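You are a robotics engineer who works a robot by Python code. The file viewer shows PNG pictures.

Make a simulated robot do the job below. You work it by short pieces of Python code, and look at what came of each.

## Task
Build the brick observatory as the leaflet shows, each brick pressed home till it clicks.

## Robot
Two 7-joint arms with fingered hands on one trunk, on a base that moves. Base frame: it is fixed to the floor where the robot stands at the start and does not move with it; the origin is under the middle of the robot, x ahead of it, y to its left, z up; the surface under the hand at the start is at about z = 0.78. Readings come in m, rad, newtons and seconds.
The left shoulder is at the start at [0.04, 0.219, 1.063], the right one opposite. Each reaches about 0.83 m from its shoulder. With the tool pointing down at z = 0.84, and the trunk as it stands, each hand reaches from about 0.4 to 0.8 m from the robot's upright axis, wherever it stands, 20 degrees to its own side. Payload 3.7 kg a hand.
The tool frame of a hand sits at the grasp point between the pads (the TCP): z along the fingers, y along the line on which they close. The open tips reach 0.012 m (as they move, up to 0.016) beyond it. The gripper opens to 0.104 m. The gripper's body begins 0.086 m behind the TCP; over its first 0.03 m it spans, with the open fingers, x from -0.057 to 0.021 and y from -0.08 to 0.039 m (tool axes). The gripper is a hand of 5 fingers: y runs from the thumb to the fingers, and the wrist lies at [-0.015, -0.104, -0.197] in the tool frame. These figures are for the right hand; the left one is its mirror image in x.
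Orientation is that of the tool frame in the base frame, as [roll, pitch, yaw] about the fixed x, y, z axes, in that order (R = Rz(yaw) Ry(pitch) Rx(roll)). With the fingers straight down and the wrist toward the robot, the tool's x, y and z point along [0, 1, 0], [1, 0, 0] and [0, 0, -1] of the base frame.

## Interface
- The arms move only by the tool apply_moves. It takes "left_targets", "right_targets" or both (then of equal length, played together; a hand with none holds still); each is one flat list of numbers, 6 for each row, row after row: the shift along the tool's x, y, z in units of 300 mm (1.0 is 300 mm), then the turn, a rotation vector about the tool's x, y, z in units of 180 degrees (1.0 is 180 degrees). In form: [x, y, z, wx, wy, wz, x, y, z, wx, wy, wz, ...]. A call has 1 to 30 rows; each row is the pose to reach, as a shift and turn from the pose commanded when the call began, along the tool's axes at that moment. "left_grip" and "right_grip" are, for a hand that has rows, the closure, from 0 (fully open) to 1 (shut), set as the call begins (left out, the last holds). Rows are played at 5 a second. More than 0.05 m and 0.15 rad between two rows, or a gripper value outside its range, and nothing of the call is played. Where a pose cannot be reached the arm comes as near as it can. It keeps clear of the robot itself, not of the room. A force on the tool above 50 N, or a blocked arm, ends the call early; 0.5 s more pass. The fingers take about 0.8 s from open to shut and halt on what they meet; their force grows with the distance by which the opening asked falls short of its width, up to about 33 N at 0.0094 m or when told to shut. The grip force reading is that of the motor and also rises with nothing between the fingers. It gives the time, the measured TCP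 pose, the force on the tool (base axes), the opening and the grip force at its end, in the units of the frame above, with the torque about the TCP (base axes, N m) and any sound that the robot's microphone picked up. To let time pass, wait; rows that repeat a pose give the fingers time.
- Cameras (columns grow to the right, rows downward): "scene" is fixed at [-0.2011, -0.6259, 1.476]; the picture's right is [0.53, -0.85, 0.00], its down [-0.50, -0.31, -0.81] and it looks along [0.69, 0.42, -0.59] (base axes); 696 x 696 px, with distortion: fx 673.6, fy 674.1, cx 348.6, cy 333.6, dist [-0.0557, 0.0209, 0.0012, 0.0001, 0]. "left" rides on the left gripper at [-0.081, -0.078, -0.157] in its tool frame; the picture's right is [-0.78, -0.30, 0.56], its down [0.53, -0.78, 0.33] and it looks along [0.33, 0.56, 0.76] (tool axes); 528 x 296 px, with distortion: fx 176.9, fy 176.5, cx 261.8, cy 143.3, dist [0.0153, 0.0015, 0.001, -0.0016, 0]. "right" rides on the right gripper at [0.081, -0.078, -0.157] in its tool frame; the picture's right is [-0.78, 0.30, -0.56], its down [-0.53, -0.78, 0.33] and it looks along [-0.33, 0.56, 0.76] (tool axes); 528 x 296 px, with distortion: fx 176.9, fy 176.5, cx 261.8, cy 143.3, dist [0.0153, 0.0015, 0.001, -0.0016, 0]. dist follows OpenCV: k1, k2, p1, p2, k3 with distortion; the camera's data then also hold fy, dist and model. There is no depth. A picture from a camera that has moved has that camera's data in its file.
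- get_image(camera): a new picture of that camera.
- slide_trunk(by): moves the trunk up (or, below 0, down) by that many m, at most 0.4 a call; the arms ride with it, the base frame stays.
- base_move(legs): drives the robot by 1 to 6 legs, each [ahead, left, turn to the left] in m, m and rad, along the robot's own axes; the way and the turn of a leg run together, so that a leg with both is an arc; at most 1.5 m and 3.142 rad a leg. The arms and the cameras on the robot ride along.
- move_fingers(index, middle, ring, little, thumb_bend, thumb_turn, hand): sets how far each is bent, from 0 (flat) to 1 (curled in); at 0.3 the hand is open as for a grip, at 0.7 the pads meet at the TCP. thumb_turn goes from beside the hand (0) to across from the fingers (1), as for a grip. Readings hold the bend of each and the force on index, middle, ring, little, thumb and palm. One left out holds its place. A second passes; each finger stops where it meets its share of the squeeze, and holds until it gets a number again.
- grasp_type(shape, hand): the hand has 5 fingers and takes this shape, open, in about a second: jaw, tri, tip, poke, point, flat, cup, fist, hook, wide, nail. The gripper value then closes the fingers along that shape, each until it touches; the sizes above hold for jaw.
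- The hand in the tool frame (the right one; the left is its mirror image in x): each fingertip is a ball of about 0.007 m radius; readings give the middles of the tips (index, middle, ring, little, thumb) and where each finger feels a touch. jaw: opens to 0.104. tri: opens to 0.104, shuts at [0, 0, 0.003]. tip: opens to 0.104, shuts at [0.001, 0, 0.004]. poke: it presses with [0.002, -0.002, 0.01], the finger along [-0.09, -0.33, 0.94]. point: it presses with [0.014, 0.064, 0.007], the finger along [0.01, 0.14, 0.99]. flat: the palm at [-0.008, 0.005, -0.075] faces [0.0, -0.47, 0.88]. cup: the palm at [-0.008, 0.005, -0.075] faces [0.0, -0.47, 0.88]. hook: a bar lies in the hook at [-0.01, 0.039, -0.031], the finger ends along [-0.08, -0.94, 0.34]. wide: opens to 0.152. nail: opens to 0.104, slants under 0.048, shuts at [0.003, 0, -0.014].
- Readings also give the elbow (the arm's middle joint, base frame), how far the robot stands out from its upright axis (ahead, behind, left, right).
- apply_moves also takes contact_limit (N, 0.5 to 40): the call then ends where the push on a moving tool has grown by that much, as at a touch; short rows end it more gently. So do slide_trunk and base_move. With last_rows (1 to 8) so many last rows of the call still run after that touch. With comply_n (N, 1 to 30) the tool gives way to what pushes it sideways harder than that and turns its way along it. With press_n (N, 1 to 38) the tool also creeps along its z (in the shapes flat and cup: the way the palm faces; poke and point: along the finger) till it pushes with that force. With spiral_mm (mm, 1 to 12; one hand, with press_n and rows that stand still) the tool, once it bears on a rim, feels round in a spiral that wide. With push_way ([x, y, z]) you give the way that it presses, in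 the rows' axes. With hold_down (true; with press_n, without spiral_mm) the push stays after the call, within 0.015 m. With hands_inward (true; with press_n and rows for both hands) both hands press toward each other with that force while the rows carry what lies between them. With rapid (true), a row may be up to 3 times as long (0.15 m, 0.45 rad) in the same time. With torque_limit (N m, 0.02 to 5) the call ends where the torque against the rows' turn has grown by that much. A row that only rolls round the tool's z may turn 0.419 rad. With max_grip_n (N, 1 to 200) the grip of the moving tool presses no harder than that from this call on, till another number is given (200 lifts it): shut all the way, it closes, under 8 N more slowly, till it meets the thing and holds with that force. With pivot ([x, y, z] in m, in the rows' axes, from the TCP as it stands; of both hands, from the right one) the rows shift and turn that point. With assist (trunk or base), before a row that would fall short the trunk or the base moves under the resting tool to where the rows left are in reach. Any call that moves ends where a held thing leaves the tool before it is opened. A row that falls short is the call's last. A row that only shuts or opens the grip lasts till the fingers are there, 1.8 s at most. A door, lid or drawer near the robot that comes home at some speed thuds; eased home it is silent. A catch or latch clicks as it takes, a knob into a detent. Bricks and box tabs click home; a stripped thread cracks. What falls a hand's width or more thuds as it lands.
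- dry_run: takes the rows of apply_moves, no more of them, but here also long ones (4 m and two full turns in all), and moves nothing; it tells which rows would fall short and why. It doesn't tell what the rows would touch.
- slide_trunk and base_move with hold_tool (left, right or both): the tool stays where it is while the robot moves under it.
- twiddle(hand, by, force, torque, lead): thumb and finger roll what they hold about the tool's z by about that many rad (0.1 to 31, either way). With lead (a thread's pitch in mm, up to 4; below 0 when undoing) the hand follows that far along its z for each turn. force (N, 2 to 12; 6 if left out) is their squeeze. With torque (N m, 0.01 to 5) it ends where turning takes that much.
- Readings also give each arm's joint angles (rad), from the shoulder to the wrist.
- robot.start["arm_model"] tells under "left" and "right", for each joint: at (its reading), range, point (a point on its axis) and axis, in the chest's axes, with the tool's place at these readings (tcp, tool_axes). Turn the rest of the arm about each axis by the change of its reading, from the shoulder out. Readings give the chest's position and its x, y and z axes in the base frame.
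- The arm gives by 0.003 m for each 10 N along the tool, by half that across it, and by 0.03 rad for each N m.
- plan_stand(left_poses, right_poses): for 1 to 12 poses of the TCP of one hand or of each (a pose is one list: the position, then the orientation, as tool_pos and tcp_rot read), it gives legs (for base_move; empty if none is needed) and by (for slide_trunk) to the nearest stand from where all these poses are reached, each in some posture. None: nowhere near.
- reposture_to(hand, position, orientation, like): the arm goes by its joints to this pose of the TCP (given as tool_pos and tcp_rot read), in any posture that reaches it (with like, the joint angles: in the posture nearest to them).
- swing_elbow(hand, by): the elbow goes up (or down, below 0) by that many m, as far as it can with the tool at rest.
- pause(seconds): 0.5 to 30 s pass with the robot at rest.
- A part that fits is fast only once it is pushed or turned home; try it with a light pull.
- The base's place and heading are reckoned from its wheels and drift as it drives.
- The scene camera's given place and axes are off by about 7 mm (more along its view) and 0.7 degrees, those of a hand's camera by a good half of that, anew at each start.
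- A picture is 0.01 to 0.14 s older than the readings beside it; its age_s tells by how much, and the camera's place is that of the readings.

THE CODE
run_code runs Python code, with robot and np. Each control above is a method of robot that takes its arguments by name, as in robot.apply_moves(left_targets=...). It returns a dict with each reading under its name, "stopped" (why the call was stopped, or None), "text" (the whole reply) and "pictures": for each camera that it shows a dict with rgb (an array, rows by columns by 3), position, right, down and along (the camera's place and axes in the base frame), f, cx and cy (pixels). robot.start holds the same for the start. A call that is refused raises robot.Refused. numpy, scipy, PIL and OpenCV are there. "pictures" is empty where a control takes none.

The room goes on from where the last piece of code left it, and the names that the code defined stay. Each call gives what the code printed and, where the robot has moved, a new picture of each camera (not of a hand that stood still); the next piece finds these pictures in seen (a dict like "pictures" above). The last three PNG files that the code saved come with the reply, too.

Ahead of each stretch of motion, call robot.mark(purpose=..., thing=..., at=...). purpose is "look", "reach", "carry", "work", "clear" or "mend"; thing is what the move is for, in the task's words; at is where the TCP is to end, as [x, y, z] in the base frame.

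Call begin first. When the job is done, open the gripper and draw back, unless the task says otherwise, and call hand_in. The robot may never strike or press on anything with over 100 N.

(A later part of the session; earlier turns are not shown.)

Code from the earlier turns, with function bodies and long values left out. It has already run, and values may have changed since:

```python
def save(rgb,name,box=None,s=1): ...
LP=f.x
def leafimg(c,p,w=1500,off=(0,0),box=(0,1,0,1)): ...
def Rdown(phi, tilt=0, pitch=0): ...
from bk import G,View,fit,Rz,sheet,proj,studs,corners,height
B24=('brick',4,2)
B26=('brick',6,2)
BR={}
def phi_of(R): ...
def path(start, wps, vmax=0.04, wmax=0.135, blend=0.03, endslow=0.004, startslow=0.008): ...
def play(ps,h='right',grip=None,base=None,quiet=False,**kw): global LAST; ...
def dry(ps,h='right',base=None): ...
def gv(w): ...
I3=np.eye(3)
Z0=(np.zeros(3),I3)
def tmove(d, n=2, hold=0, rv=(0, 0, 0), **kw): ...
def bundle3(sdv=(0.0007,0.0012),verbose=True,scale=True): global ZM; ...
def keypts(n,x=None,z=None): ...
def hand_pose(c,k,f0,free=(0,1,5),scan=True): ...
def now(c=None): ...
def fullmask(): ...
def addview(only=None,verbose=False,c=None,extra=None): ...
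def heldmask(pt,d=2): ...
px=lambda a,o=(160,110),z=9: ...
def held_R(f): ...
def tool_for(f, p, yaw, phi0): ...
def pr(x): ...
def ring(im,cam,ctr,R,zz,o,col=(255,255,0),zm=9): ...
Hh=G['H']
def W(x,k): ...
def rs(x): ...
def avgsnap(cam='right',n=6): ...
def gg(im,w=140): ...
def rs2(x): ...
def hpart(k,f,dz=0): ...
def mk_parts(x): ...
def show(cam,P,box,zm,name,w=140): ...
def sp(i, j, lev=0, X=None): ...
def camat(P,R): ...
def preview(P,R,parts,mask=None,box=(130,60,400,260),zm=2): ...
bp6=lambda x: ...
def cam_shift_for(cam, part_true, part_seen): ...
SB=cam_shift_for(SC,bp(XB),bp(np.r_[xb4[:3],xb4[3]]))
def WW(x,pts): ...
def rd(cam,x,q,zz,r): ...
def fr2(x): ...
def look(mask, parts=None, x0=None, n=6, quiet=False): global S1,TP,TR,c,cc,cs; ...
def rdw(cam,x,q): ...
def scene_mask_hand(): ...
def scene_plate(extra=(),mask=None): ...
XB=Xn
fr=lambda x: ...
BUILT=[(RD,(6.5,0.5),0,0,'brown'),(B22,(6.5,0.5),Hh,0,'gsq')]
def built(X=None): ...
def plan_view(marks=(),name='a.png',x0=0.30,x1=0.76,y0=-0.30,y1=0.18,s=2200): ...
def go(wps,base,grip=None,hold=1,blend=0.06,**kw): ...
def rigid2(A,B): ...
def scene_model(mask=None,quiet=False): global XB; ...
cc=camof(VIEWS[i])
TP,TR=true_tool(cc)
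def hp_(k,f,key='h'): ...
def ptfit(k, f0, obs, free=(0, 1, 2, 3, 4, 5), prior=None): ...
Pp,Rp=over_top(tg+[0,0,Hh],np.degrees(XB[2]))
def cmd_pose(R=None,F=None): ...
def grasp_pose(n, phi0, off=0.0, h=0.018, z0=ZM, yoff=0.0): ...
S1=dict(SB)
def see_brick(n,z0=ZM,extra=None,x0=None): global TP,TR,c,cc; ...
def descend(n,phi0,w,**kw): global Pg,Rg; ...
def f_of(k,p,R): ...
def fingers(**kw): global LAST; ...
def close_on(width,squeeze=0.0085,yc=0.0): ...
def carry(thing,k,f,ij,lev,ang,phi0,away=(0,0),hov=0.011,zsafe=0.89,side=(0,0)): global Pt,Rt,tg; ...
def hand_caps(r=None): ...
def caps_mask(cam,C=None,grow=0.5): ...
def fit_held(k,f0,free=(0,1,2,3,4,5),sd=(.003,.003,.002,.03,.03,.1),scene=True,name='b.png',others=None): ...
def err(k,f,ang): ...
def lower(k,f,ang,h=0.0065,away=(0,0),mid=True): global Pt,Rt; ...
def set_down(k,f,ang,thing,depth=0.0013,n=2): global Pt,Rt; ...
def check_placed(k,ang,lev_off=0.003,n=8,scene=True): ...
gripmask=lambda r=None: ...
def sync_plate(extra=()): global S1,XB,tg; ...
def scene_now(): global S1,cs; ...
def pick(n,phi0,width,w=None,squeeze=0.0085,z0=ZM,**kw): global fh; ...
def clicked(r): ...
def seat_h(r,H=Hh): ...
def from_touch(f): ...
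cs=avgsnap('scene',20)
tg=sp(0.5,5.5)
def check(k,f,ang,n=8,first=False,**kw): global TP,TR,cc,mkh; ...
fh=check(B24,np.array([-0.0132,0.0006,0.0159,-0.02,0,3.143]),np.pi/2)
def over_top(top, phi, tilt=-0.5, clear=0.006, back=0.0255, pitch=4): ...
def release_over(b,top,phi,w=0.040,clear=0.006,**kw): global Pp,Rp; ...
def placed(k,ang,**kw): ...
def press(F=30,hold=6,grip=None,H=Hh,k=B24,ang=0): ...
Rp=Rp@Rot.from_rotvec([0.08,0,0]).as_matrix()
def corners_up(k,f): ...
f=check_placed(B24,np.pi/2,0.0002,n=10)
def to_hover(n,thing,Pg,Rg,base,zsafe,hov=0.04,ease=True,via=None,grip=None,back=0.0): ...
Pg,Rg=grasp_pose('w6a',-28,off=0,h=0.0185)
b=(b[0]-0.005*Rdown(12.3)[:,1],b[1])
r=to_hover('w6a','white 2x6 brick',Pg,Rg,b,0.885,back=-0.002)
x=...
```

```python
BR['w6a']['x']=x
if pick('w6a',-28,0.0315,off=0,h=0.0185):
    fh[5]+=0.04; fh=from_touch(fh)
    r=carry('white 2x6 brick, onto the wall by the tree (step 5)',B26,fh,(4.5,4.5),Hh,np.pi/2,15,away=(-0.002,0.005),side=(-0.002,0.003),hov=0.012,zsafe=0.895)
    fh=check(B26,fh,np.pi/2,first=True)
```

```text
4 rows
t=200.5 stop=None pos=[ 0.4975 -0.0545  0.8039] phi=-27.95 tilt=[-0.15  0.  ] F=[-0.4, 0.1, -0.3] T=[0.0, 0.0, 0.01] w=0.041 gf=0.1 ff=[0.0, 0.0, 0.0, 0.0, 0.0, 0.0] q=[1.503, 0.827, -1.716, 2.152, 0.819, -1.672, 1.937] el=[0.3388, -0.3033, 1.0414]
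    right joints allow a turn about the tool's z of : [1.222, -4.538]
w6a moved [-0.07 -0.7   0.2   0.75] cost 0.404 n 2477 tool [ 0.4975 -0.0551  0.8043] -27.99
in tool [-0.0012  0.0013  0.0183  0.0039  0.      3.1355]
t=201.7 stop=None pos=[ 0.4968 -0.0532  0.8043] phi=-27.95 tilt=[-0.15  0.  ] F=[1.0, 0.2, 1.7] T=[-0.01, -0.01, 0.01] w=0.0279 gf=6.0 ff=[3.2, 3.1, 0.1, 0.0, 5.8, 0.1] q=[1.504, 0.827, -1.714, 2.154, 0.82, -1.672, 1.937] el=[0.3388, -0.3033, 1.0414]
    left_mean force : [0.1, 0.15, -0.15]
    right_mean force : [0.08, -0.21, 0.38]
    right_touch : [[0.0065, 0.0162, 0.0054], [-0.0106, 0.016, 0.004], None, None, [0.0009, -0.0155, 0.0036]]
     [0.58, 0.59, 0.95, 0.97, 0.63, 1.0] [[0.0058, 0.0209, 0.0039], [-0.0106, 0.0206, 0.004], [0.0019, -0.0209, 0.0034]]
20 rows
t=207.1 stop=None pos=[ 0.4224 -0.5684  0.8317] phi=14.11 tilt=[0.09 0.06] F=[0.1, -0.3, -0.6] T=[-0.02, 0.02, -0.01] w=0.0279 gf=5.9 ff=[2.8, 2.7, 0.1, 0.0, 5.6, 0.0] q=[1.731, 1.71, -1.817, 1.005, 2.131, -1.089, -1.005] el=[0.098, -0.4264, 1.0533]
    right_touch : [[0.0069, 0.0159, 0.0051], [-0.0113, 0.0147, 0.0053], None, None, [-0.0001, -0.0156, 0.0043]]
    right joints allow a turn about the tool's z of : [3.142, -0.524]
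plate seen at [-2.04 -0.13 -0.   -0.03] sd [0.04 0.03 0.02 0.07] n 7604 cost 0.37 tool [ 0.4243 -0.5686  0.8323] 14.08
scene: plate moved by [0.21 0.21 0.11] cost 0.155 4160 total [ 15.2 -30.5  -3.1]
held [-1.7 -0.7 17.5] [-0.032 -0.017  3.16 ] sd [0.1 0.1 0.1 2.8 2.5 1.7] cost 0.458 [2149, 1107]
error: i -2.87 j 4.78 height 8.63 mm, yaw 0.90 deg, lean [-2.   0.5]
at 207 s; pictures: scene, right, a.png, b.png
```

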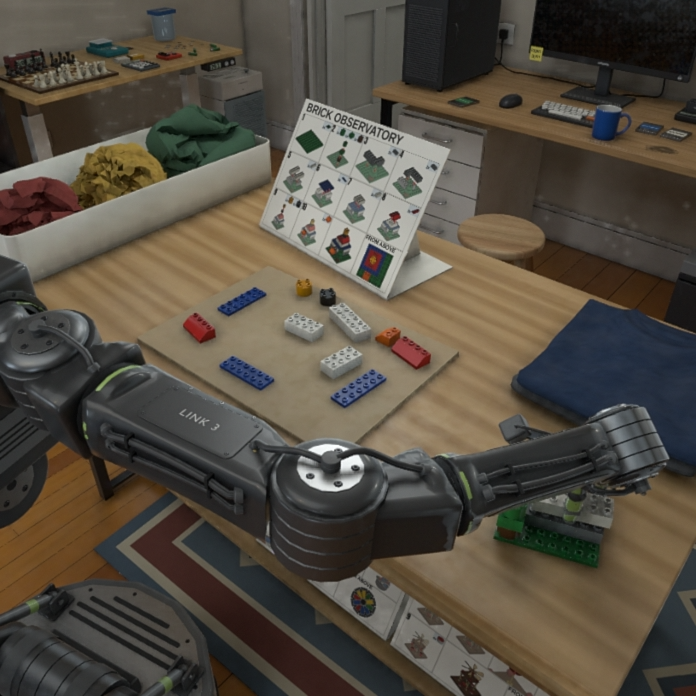

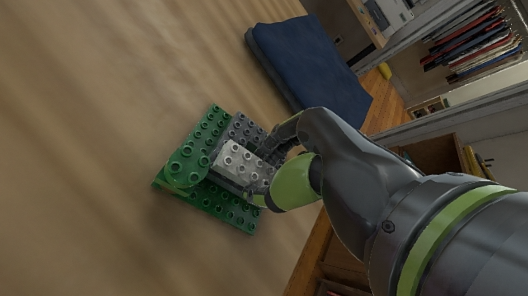

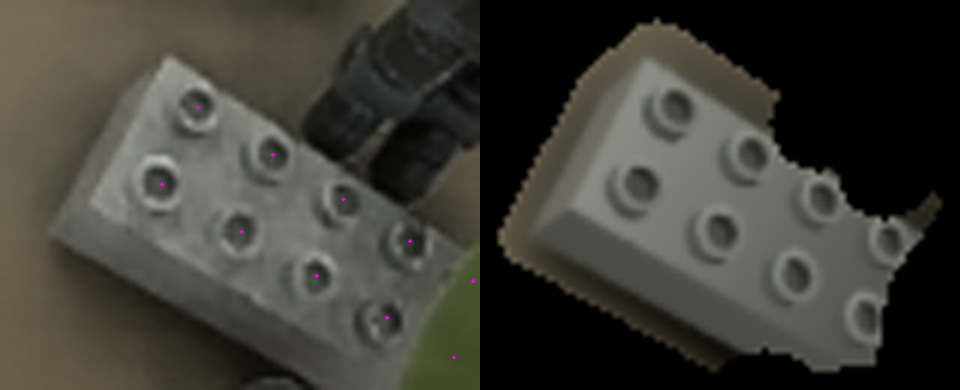

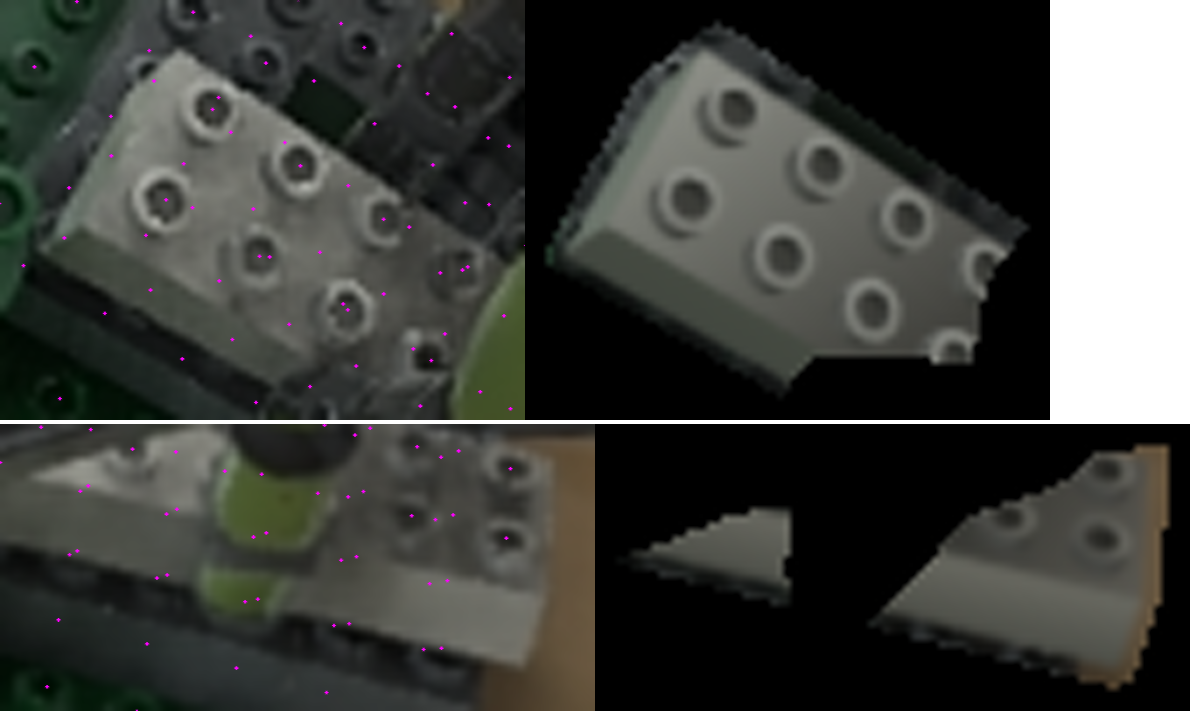

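```python
def shrink(k,f,a=0.5):
    top=f[:3]+held_R(f)@[0,0,height(k)]; g_=f.copy(); g_[3]*=a; g_[:3]=top-held_R(g_)@[0,0,height(k)]; return g_
fh=shrink(B26,fh)
r=lower(B26,fh,np.pi/2,h=0.0068,away=(-0.0005,0.001))
fh=check(B26,fh,np.pi/2); corners_up(B26,fh)
```

```text
2 rows
t=207.8 stop=None pos=[ 0.4207 -0.565   0.8305] phi=13.27 tilt=[1.01 1.43] F=[-0.1, -0.4, 0.0] T=[-0.01, 0.01, 0.0] w=0.0279 gf=5.7 ff=[2.8, 2.9, 0.1, 0.1, 5.6, 0.0] q=[1.723, 1.712, -1.813, 1.014, 2.124, -1.098, -0.972] el=[0.098, -0.4264, 1.0533]
    right_touch : [[0.0065, 0.0153, 0.0051], [-0.0103, 0.0148, 0.0051], None, None, [0.0001, -0.0162, 0.0045]]
    right joints allow a turn about the tool's z of : [3.142, -0.524]
plate seen at [-0.86 -1.1  -0.2  -0.05] sd [0.04 0.03 0.02 0.07] n 7042 cost 0.388 tool [ 0.4216 -0.5646  0.8304] 13.44
scene: plate moved by [ 0.11 -0.04 -0.05] cost 0.149 3965 total [ 15.3 -30.5  -3.1]
held [-1.6 -0.9 17. ] [-0.038 -0.018  3.162] sd [0.1 0.1 0.1 2.7 2.7 1.8] cost 0.493 [2149, 1134]
error: i -0.25 j -0.07 height 7.16 mm, yaw 0.02 deg, lean [-1.1 -0.6]
bottom corners (di,dj,mm over seat) [(1.0, -3.0, 7.1), (1.0, 3.0, 6.5), (-1.0, 3.0, 7.2), (-1.0, -3.0, 7.8)]
at 208 s; pictures: scene, right, b.png
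```

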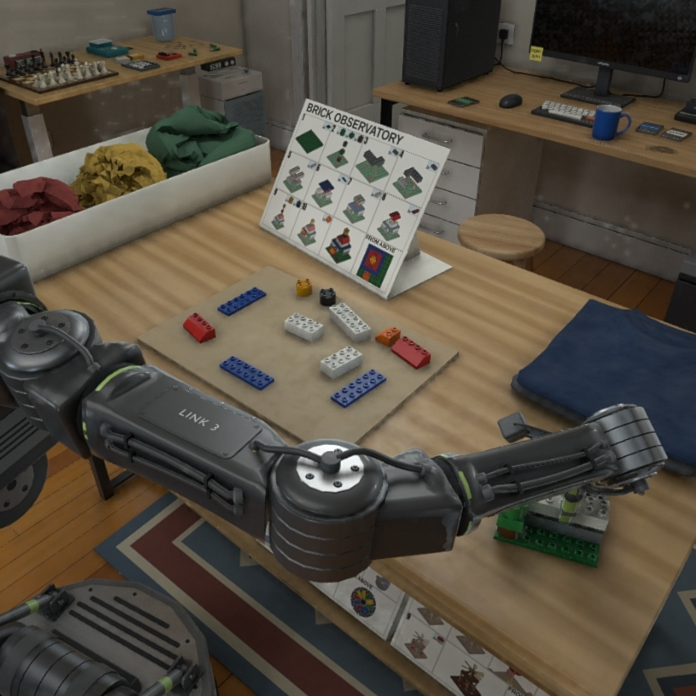

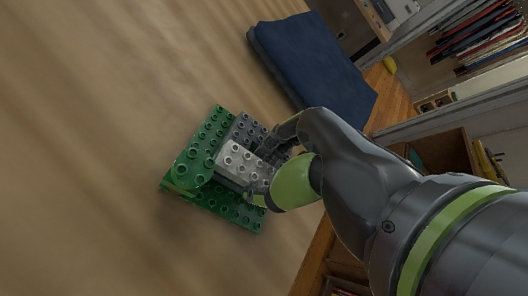

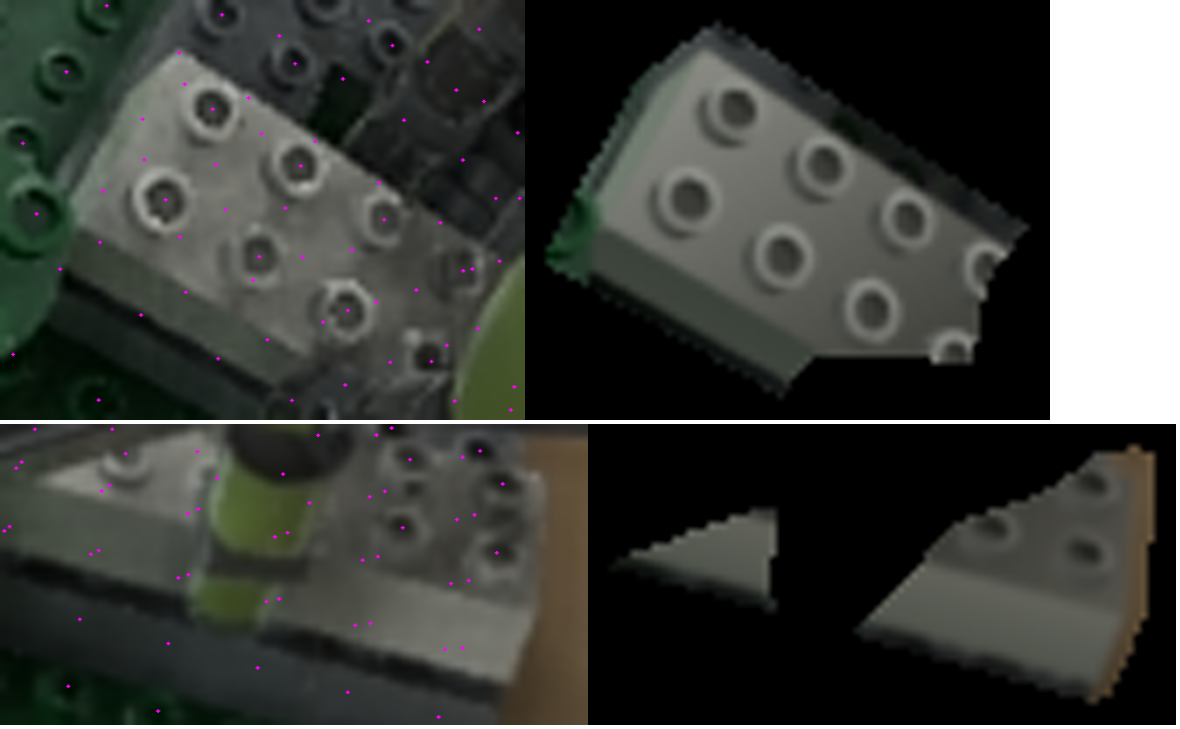

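```python
fh=shrink(B26,fh,0.7)
b=set_down(B26,fh,np.pi/2,'press the white 2x6 brick home (step 5)')
r=release_over(b,tg+[0,0,Hh],np.degrees(XB[2]),w=0.040,back=0.0125,pitch=0,tilt=-2.5)
f=placed(B26,np.pi/2); corners_up(B26,f)
```

```text
t=208.4 stop=None pos=[ 0.4206 -0.5645  0.8254] phi=13.27 tilt=[1.47 1.09] F=[0.5, -0.3, 2.6] T=[0.01, -0.01, -0.01] w=0.0278 gf=5.7 ff=[3.2, 3.1, 0.0, 0.0, 5.8, 0.0] q=[1.716, 1.709, -1.822, 1.016, 2.128, -1.087, -0.974] el=[0.0984, -0.4279, 1.0567]
    right_touch : [[0.0056, 0.0154, 0.0054], [-0.0108, 0.0149, 0.0042], None, None, [0.0001, -0.0154, 0.0046]]
    right joints allow a turn about the tool's z of : [3.142, -0.524]
t=209.9 stop=None pos=[ 0.4084 -0.5679  0.8479] phi=12.15 tilt=[ 0.09 -2.52] F=[1.0, -0.3, 0.5] T=[-0.01, 0.02, 0.0] w=0.0428 gf=0.0 ff=[0.0, 0.1, 0.0, 0.0, 0.0, 0.0] q=[1.723, 1.803, -1.721, 1.15, 1.997, -1.079, -0.899] el=[0.0694, -0.4255, 1.0506]
    right joints allow a turn about the tool's z of : [3.316, -0.698]
scene: plate moved by [-0.36 -0.35  0.15] cost 0.169 3676 total [ 15.  -30.9  -3. ]
plate seen at [-0.37 -0.45 -0.17 -0.3 ] sd [0.05 0.03 0.03 0.08] n 5908 cost 0.364 tool [ 0.4087 -0.5676  0.8481] 12.34
held [ 0.5 11.2 38. ] [-0.011  0.052  0.002] sd [0.1 0.1 0.1 3.1 2.9 2.2] cost 0.486 [2177, 1341]
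error: i 0.34 j -0.23 height 3.96 mm, yaw -0.12 deg, lean [-0.5 -0.5]
press pose off by [-0.4611 -0.6875 -0.9035] tips [[0.0092, 0.028, 0.0033], [-0.0093, 0.0272, 0.004], [0.0003, -0.0284, 0.0026]]
bottom corners (di,dj,mm over seat) [(-1.0, 3.0, 3.8), (-1.0, -3.0, 4.5), (1.0, -3.0, 4.2), (1.0, 3.0, 3.5)]
at 210 s; pictures: scene, right, b.png
```

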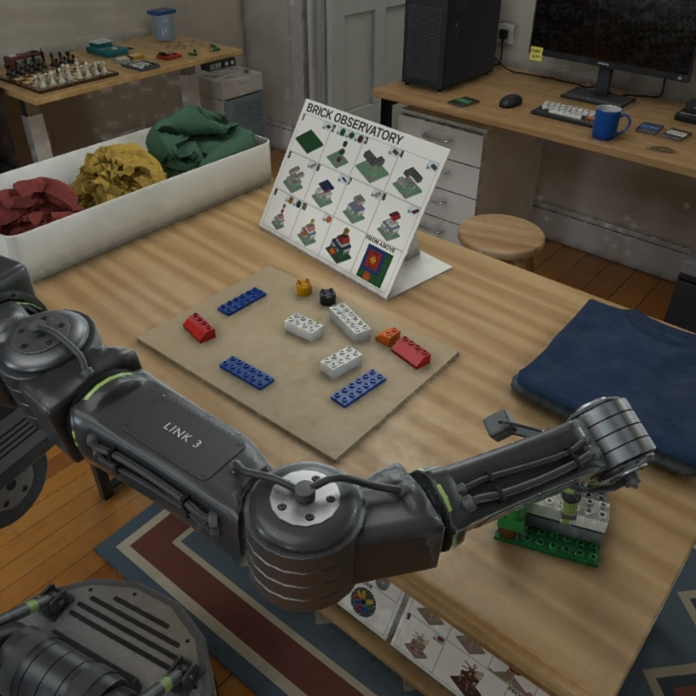

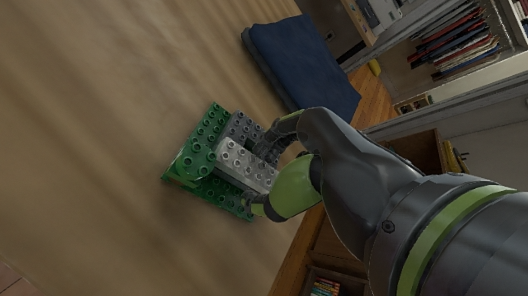

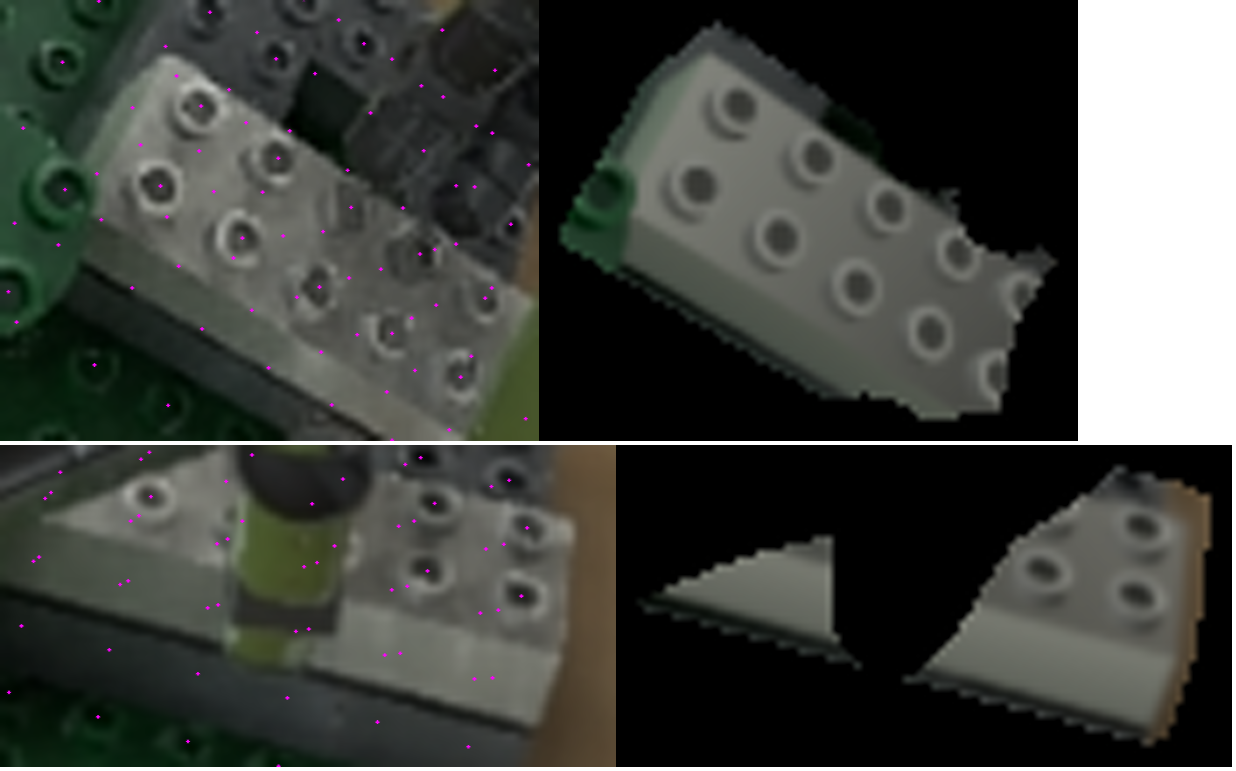

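```python
def press(F=30,grip=gv(0.012),H=Hh,k=B24,ang=0,draw=0.004,pre=4,post=3,first=None):
    yv=Rp.T@Rdown(phi_of(Rp))[:,1]; e=np.zeros(3) if first is None else np.array(first)
    ps=[(e,I3)]*pre+[(e-yv*draw*t,I3) for t in(0.5,1)]+[(e-yv*draw,I3)]*post
    r=play(ps,base=Z0,press_n=F,grip=grip,push_way=(Rp.T@[0,0,-1.]).round(4).tolist())
    look(fullmask()|heldmask((k,TR.T@(tg-TP),TR.T@Rz(XB[2]+ang)),3),built,n=3); print('touch over seat',seat_h(r,H),'F in tool',(Rdown(phi_of(Rp)).T@r['right_wrist_force']).round(1),'tips',[r['right_fingertips'][i] for i in(0,1,4)]); return r
def seat_check(k,ang):
    sync_plate([(k,tg,Rz(XB[2]+ang),'h')]); f=check_placed(k,ang,0.0007,n=10); corners_up(k,f); return f
e=TR.T@(Pp-TP); e[2]=0
r=press(37,k=B26,ang=np.pi/2,first=e)
f=seat_check(B26,np.pi/2)
```

```text
t=213.2 stop=None pos=[ 0.4068 -0.568   0.8365] phi=11.72 tilt=[-2.44 -3.21] F=[-1.9, -4.8, 38.1] T=[-0.02, -0.43, -0.02] w=0.0123 gf=0.1 ff=[19.4, 22.1, 0.0, 0.0, 0.0, 0.0] q=[1.723, 1.81, -1.794, 1.136, 2.086, -0.995, -0.965] el=[0.0668, -0.4261, 1.0509]
    left_mean force : [0.16, -0.03, 0.19]
    right_mean force : [-0.65, -4.42, 37.02]
    right_touch : [[0.0095, 0.011, 0.0088], [-0.009, 0.012, 0.0083], None, None, None]
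    right joints allow a turn about the tool's z of : [3.316, -0.698]
    heard : click
plate seen at [-1.31 -0.44 -0.16  0.11] sd [0.05 0.03 0.02 0.07] n 6206 cost 0.335 tool [ 0.4084 -0.5678  0.8369] 11.82
touch over seat [np.float64(-1.1), np.float64(0.5)] F in tool [ -4.3  -2.9 -38.1] tips [[0.0081, 0.0114, 0.0026], [-0.0086, 0.0117, 0.003], [0.0004, -0.014, 0.0039]]
scene: plate moved by [ 0.21  0.24 -0.07] cost 0.135 3121 total [ 15.2 -30.6  -3. ]
plate seen at [-1.41 -0.71 -0.1  -0.08] sd [0.05 0.03 0.02 0.08] n 6291 cost 0.34 tool [ 0.4085 -0.5675  0.8371] 11.77
held [ 0.1 11.9 33.3] [ 0.034  0.062 -0.02 ] sd [0.1 0.1 0.1 3.6 3.  2.4] cost 0.352 [1480, 950]
error: i -1.41 j 0.46 height -1.69 mm, yaw 0.59 deg, lean [-0.5 -0.4]
bottom corners (di,dj,mm over seat) [(-1.1, 3.0, -1.8), (-1.1, -3.0, -1.3), (0.9, -3.0, -1.6), (0.9, 3.0, -2.1)]
at 213 s; pictures: scene, right, left, b.png
```

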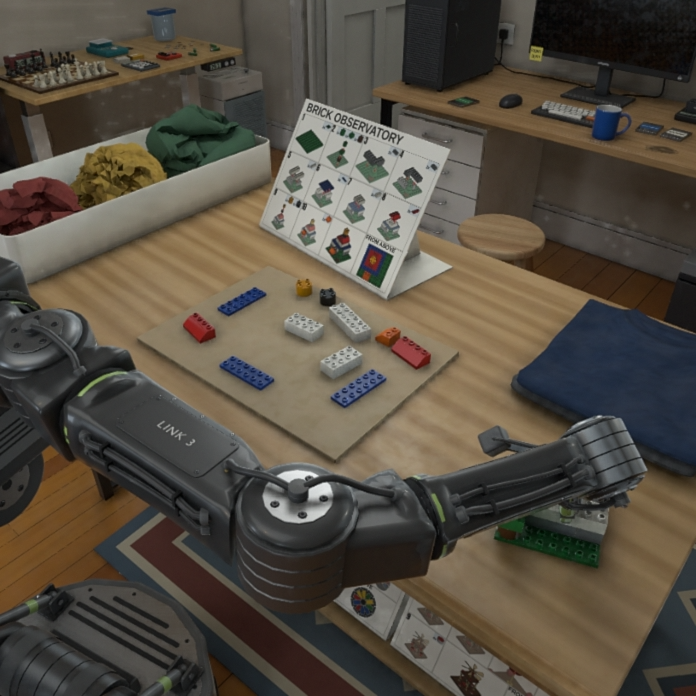

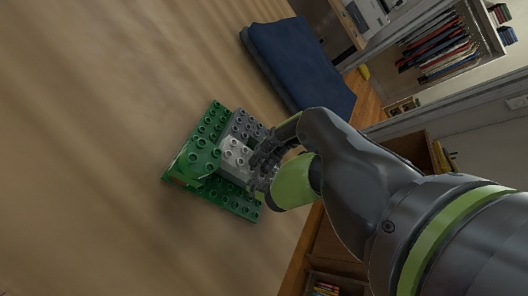

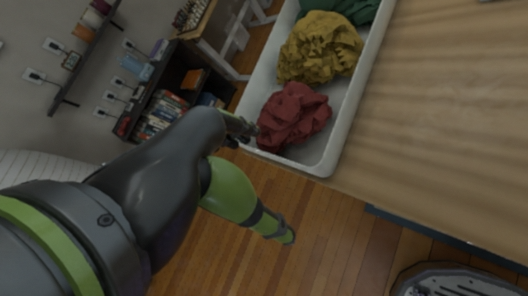

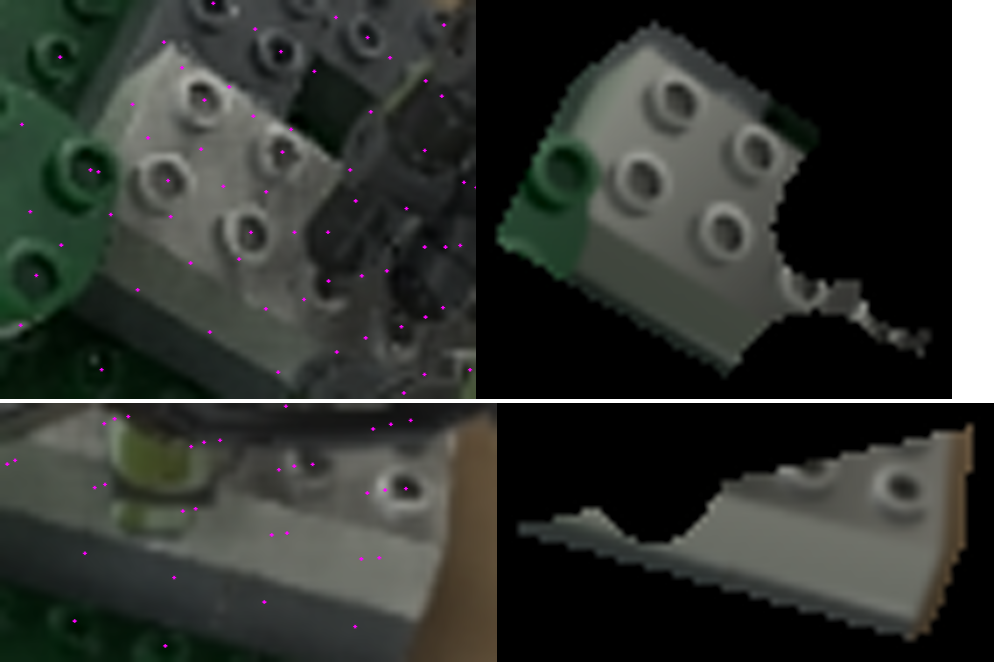

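```python
BUILT.append((B26,(4.5,4.5),Hh,np.pi/2,'w6a'))
Pg,Rg=grasp_pose('w6b',-28,off=0,h=0.0185)
b=cmd_pose(Rp); b=(b[0]-0.003*Rdown(12.3)[:,1],b[1])
r=to_hover('w6b','white 2x6 brick',Pg,Rg,b,0.895,grip=gv(0.008))
if r and not r['stopped']: scene_now(); x=see_brick('w6b')
```

```text
21 rows
t=218.5 stop=None pos=[ 0.6421 -0.1028  0.8374] phi=-27.55 tilt=[-0.09 -0.06] F=[-0.4, 1.1, 0.4] T=[-0.01, 0.03, 0.02] w=0.0093 gf=0.0 ff=[0.1, 0.0, 0.0, 0.0, 0.1, 0.1] q=[1.515, 0.771, -1.578, 1.599, 0.885, -1.44, 1.47] el=[0.3473, -0.2905, 1.0495]
    right joints allow a turn about the tool's z of : [1.745, -2.443]
scene: plate moved by [-0.17 -0.83 -0.45] cost 0.618 10635 -> total from start [ 15.  -31.5  -3.5]
w6b moved [-0.24 -0.61  0.26  0.58] cost 0.297 n 1906 tool [ 0.6426 -0.1038  0.8382] -27.6
at 219 s; pictures: scene, right, left, c.png, a.png
```

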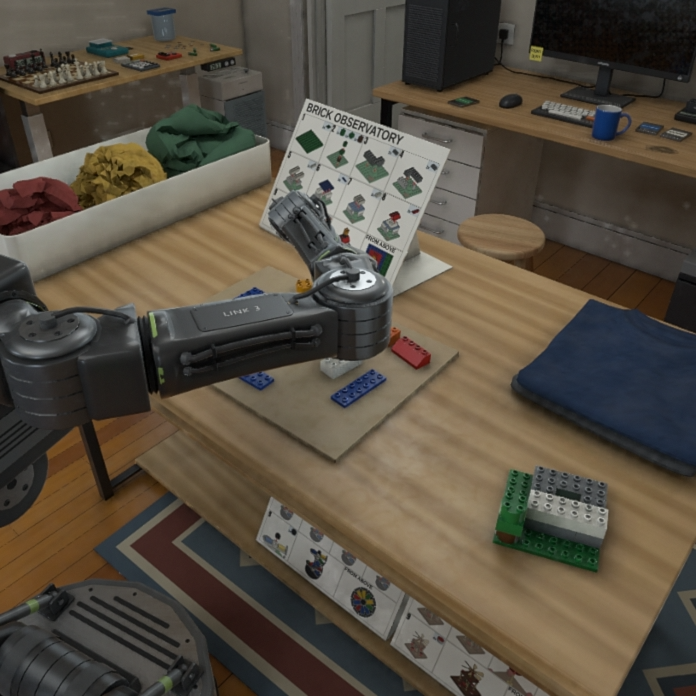

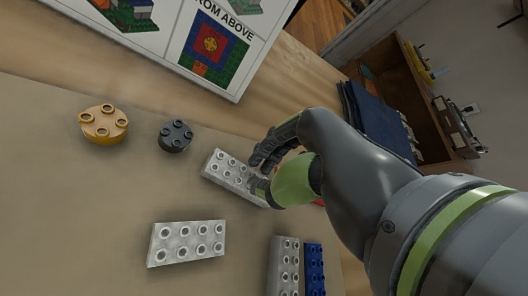

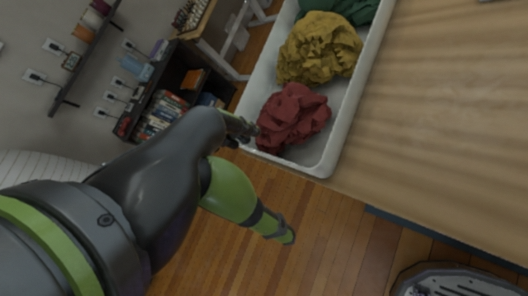

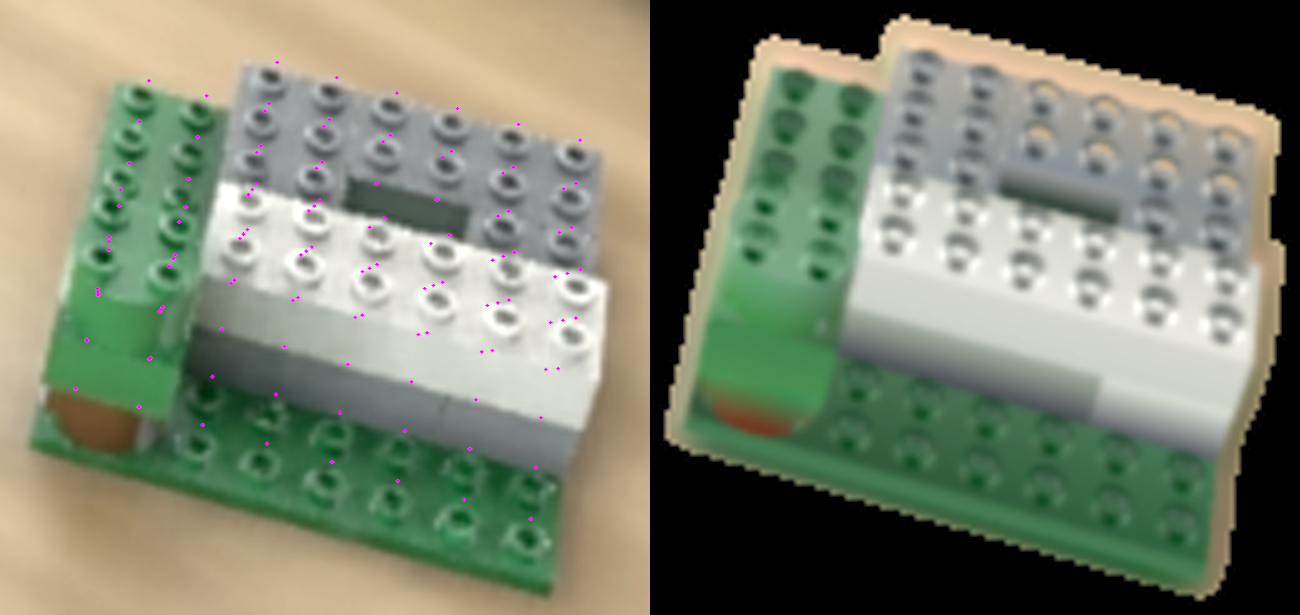

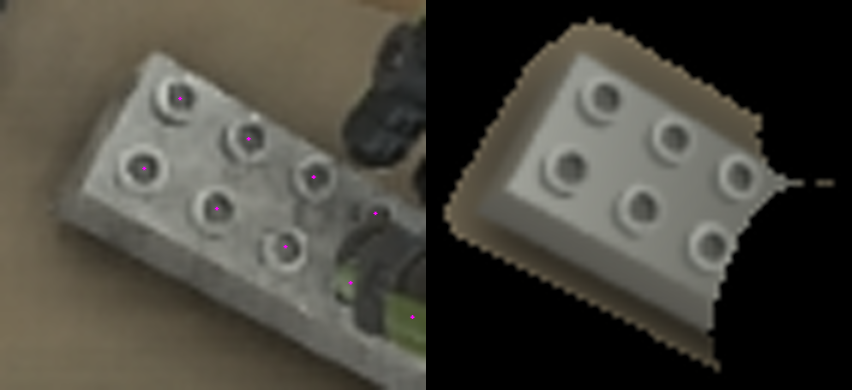

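```python
def scene_now():
    global cs,S1,XB
    cs=avgsnap('scene',10); S1=dict(SB); S1['rgb']=cs['rgb']
    v=View(S1,built(),8,S=2); best=[]
    for dx in(-0.009,-0.006,-0.003,0,0.003,0.006):
        for dy in(-0.006,-0.003,0,0.003,0.006):
            X=XB+[dx,dy,0,0]; v.keys=None; best.append((v.solve(v.basis(built(X)))[-1],dx,dy))
    _,dx,dy=min(best); XB=XB+[dx,dy,0,0]; print('coarse',dx,dy)
    v=scene_model(); v.keys=None; save(gg(v.show(built(),5),190),'c.png')
scene_now()
cl=dict(cc); cl['rgb']=gg(avgsnap('right',16)['rgb'],170); save(leafimg(cl,LP,900,box=(0.76,1.0,0.0,0.31)),'b.png')
```

```text
coarse -0.006 0
scene: plate moved by [-0.13 -0.8   0.25] cost 0.376 10728 -> total from start [  8.9 -32.3  -3.2]
at 219 s; pictures: c.png, b.png
```

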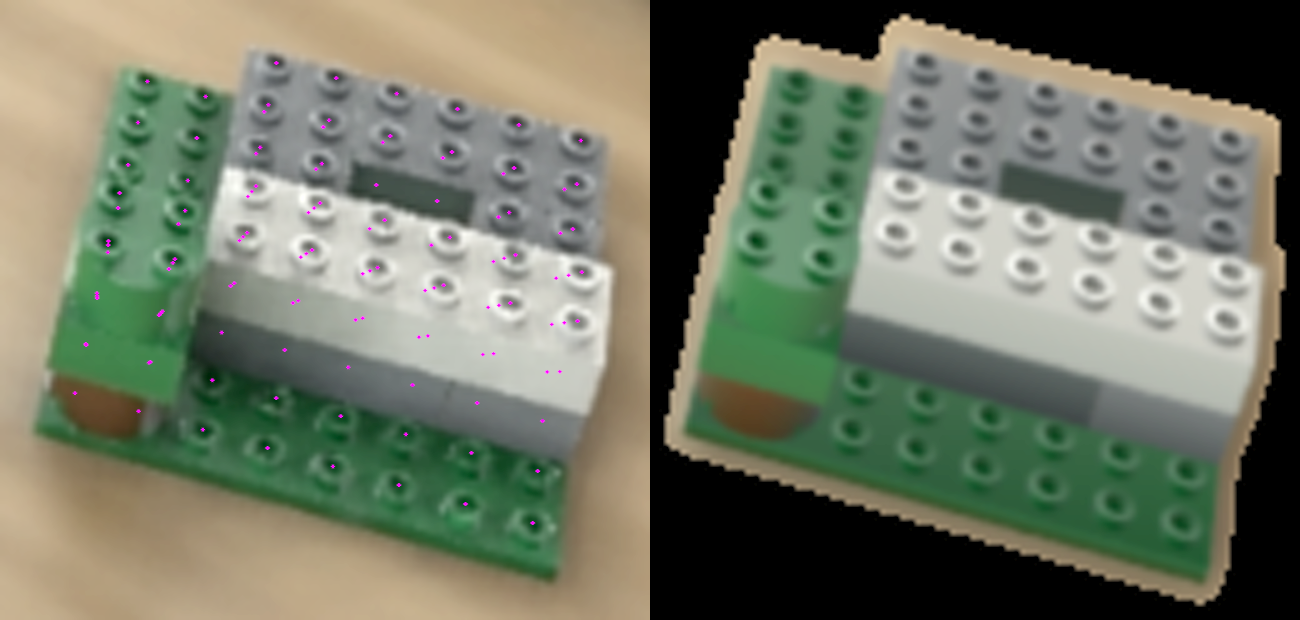

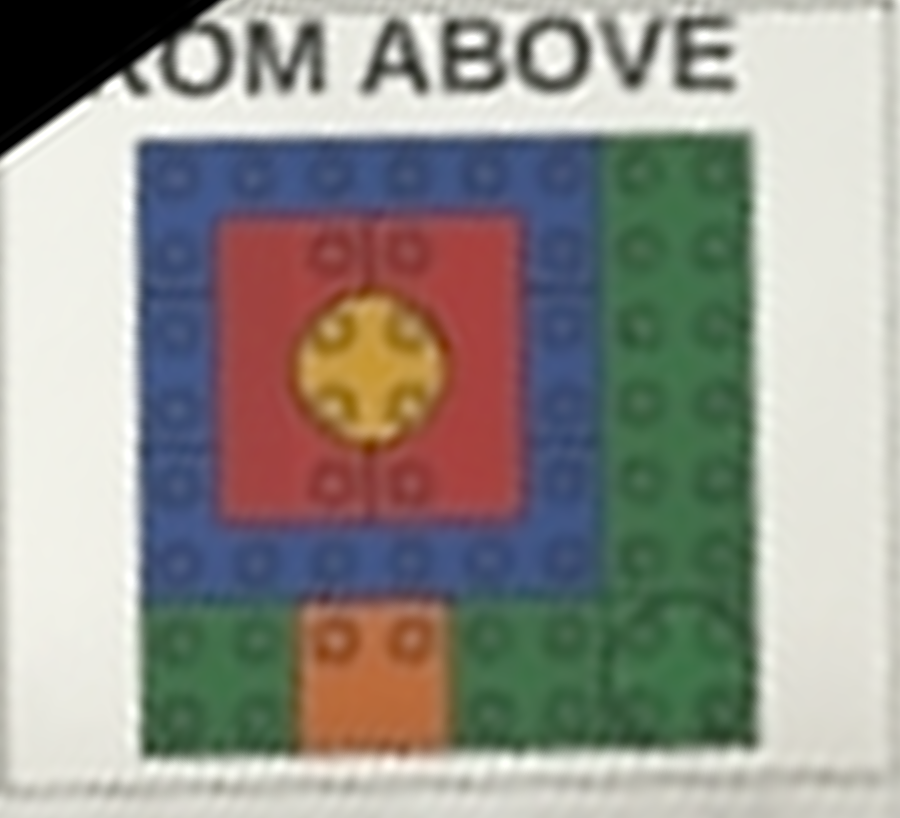

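```python
BR['w6b']['x']=x
if pick('w6b',-28,0.0315,off=0,h=0.0185):
    fh[5]+=0.03; fh[3]=-0.015; fh=from_touch(fh)
    r=carry('white 2x6 brick, onto the far wall (step 5)',B26,fh,(0.5,4.5),Hh,np.pi/2,15,away=(-0.001,0),hov=0.013,zsafe=0.895)
    fh=check(B26,fh,np.pi/2,first=True); corners_up(B26,fh)
```

```text
3 rows
t=219.5 stop=None pos=[ 0.6442 -0.1021  0.8034] phi=-27.55 tilt=[-0.09 -0.17] F=[0.1, -0.1, 0.9] T=[-0.01, 0.0, -0.02] w=0.043 gf=0.2 ff=[0.0, 0.0, 0.0, 0.1, 0.0, 0.0] q=[1.452, 0.757, -1.592, 1.573, 0.834, -1.389, 1.496] el=[0.3545, -0.2859, 1.0332]
    right joints allow a turn about the tool's z of : [1.571, -2.269]
w6b moved [-0.41  0.45  0.14  0.39] cost 0.412 n 2479 tool [ 0.6446 -0.1031  0.8035] -27.65
in tool [-0.0006 -0.0019  0.0174  0.0018  0.0031  3.1329]
t=220.7 stop=None pos=[ 0.6442 -0.1017  0.8037] phi=-27.55 tilt=[-0.09 -0.17] F=[-0.9, -0.2, -0.8] T=[0.01, 0.03, 0.03] w=0.0285 gf=4.3 ff=[1.9, 2.5, 0.0, 0.1, 4.5, 0.0] q=[1.452, 0.757, -1.592, 1.573, 0.834, -1.389, 1.496] el=[0.3545, -0.2859, 1.0332]
    left_mean force : [0.23, 0.25, 0.07]
    right_mean force : [0.22, -0.07, 0.06]
    right_touch : [[0.006, 0.0142, 0.0049], [-0.0115, 0.013, 0.0043], None, None, [0.0, -0.0175, 0.0026]]
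     [0.6, 0.61, 0.95, 0.96, 0.59, 1.0] [[0.0057, 0.0185, 0.0039], [-0.0107, 0.0189, 0.0037], [0.0006, -0.0244, 0.0044]]
19 rows
t=225.5 stop=None pos=[ 0.4801 -0.5519  0.8333] phi=13.37 tilt=[1.01 0.34] F=[-0.3, 0.7, -0.6] T=[-0.01, -0.03, -0.02] w=0.0281 gf=6.5 ff=[2.5, 3.7, 0.0, 0.0, 6.0, 0.0] q=[1.356, 1.548, -1.463, 0.895, 2.133, -1.068, -0.937] el=[0.1479, -0.4232, 1.0584]
    right_touch : [[0.0057, 0.0141, 0.0048], [-0.0109, 0.0142, 0.0051], None, None, [0.0015, -0.0169, 0.0029]]
    right joints allow a turn about the tool's z of : [2.793, -0.349]
plate seen at [-0.29  0.25 -0.1  -0.75] sd [0.01 0.02 0.01 0.04] n 17916 cost 0.386 tool [ 0.4811 -0.5529  0.8341] 13.44
scene: plate moved by [ 0.12 -0.05 -0.05] cost 0.392 9175 total [  9.  -32.3  -3.3]
held [-1.2 -2.2 16.4] [-0.017 -0.01   3.189] sd [0.1 0.1 0.1 2.8 2.3 1.7] cost 0.521 [2201, 1479]
error: i -3.06 j 0.48 height 11.56 mm, yaw -1.34 deg, lean [-0.1  0.3]
bottom corners (di,dj,mm over seat) [(0.7, -3.0, 11.3), (0.9, 3.0, 11.8), (-1.1, 3.1, 11.8), (-1.3, -2.9, 11.3)]
at 226 s; pictures: scene, right, a.png, b.png
```

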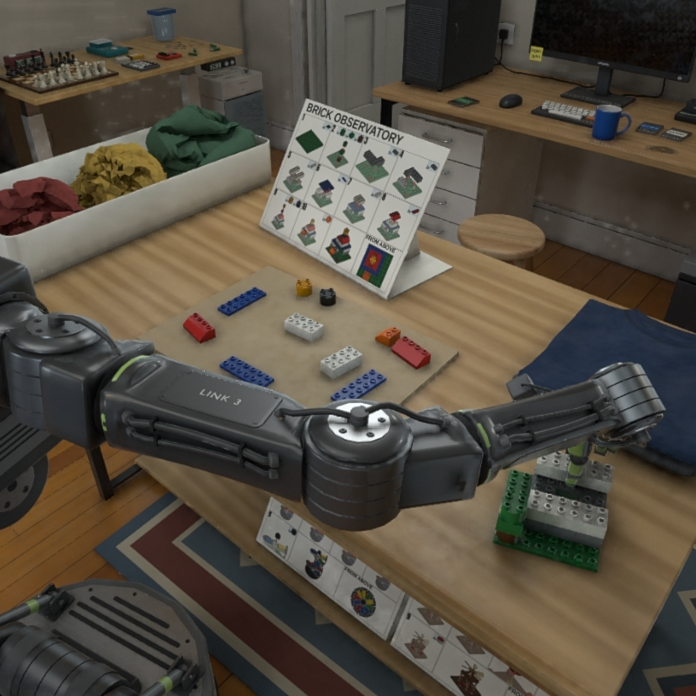

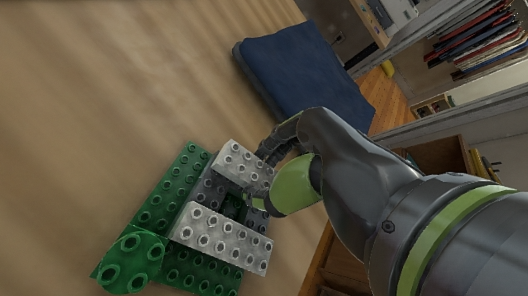

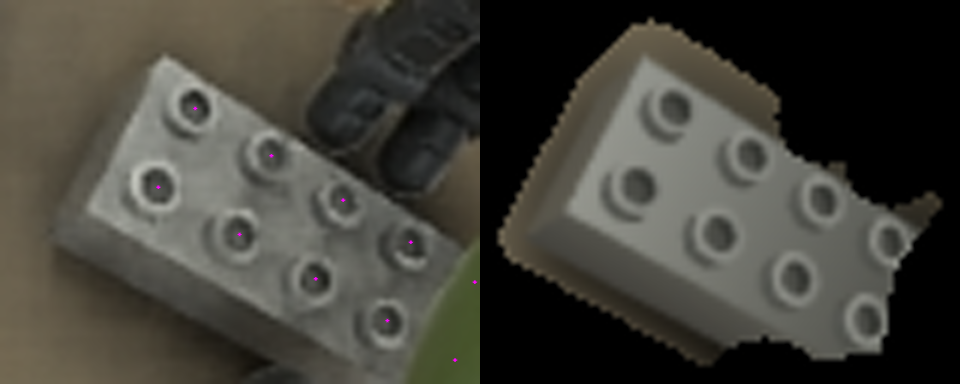

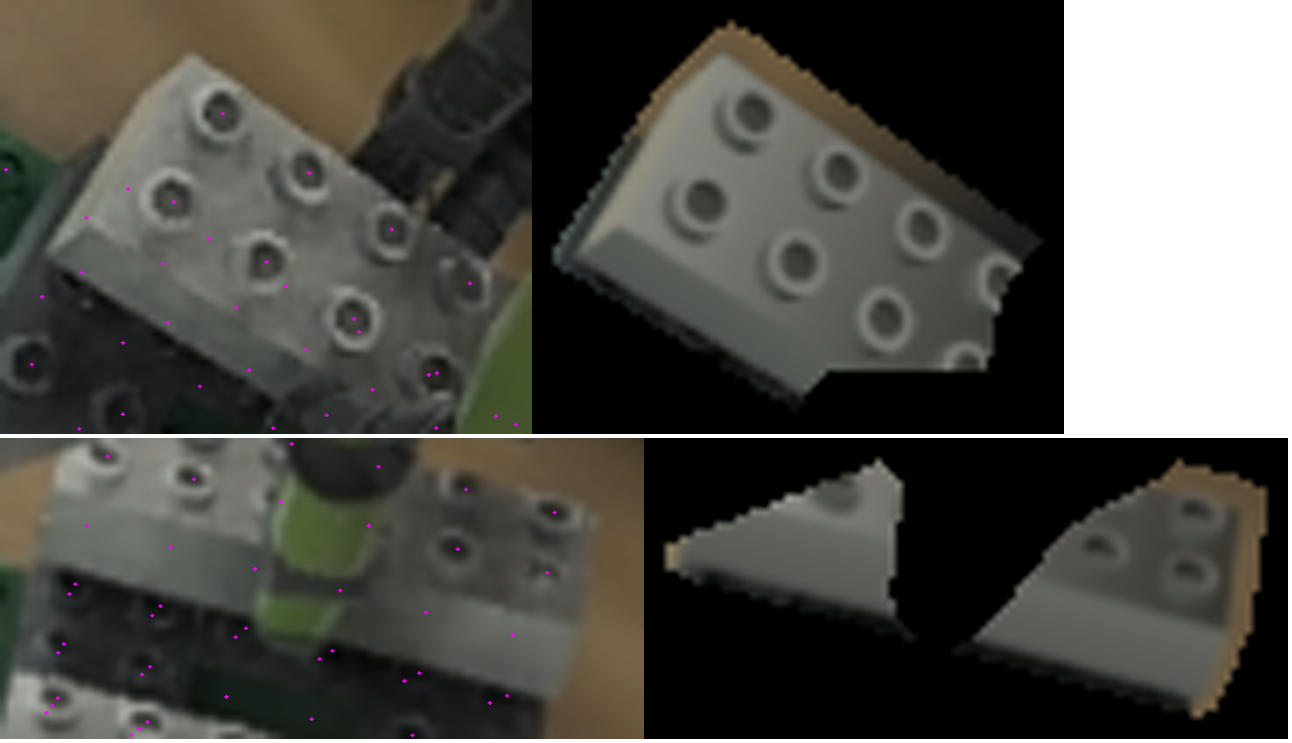

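```python
def centred(k,f,ang,tol=0.0008):
    _,p,R,_=hp_(k,f); X=(corners(k)[:4]@R.T+p); X0=corners(k)[:4]@Rz(XB[2]+ang).T+tg
    d=np.linalg.norm(X[:,None,:2]-X0[None,:,:2],axis=2).min(1).max(); print('worst corner off by',round(d*1000,2),'mm; height',round((p[2]-tg[2])*1000,2)); return d<tol and p[2]-tg[2]<0.0047
b=set_down(B26,fh,np.pi/2,'press the second white 2x6 brick home (step 5)')
f=check(B26,fh,np.pi/2); corners_up(B26,f)
if centred(B26,f,np.pi/2):
    r=release_over(b,tg+[0,0,Hh],np.degrees(XB[2]),w=0.040,back=0.0130,pitch=0,tilt=-2.5)
    f=placed(B26,np.pi/2); corners_up(B26,f)
```

```text
t=226.2 stop=None pos=[ 0.4772 -0.5544  0.8251] phi=15.03 tilt=[0.89 0.4 ] F=[0.1, -1.1, 1.6] T=[0.0, -0.02, 0.02] w=0.0281 gf=5.8 ff=[2.3, 3.5, 0.1, 0.0, 6.4, 0.0] q=[1.33, 1.546, -1.475, 0.881, 2.185, -1.065, -0.997] el=[0.1497, -0.4205, 1.0557]
    right_touch : [[0.0055, 0.0137, 0.0046], [-0.0109, 0.013, 0.0041], None, None, [0.0006, -0.0181, 0.0032]]
    right joints allow a turn about the tool's z of : [2.793, -0.349]
plate seen at [-0.27 -0.57 -0.02 -0.42] sd [0.01 0.02 0.01 0.03] n 18212 cost 0.408 tool [ 0.4776 -0.553   0.8258] 15.02
scene: plate moved by [ 0.06 -0.07 -0.09] cost 0.389 8443 total [  9.1 -32.4  -3.4]
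held [-1.1 -2.1 16.1] [-0.026 -0.006  3.188] sd [0.1 0.1 0.1 2.9 2.6 1.8] cost 0.49 [2200, 1460]
error: i 0.23 j -0.24 height 3.64 mm, yaw 0.32 deg, lean [-0.7 -0.2]
bottom corners (di,dj,mm over seat) [(1.0, -3.0, 3.5), (1.0, 3.0, 3.4), (-1.0, 3.0, 3.8), (-1.0, -3.0, 3.8)]
worst corner off by 0.6 mm; height 3.64
t=227.7 stop=None pos=[ 0.463  -0.5556  0.8473] phi=12.22 tilt=[-0.03 -2.64] F=[-0.4, -0.6, 0.1] T=[0.02, -0.05, -0.01] w=0.0413 gf=0.0 ff=[0.1, 0.1, 0.0, 0.1, 0.0, 0.1] q=[1.351, 1.655, -1.442, 1.054, 2.079, -1.007, -0.876] el=[0.1147, -0.4234, 1.0649]
    right joints allow a turn about the tool's z of : [2.967, -0.524]
scene: plate moved by [-0.01  0.04  0.03] cost 0.388 8301 total [  9.1 -32.3  -3.3]
plate seen at [-0.76 -0.22  0.02 -0.32] sd [0.02 0.02 0.02 0.05] n 13293 cost 0.391 tool [ 0.4635 -0.556   0.8482] 12.17
held [ 0.7 12.9 39.2] [-0.012  0.043 -0.007] sd [0.1 0.1 0.1 3.4 2.4 1.8] cost 0.41 [2153, 1656]
error: i -0.47 j -0.41 height 2.91 mm, yaw 0.61 deg, lean [-0.7  0. ]
press pose off by [-0.3266 -1.1181 -1.0143] tips [[0.0074, 0.028, 0.0043], [-0.0093, 0.0264, 0.0032], [0.0003, -0.0274, 0.0029]]
bottom corners (di,dj,mm over seat) [(-1.1, 3.0, 3.2), (-1.0, -3.0, 3.0), (1.0, -3.0, 2.6), (0.9, 3.0, 2.8)]
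at 228 s; pictures: scene, right, b.png
```

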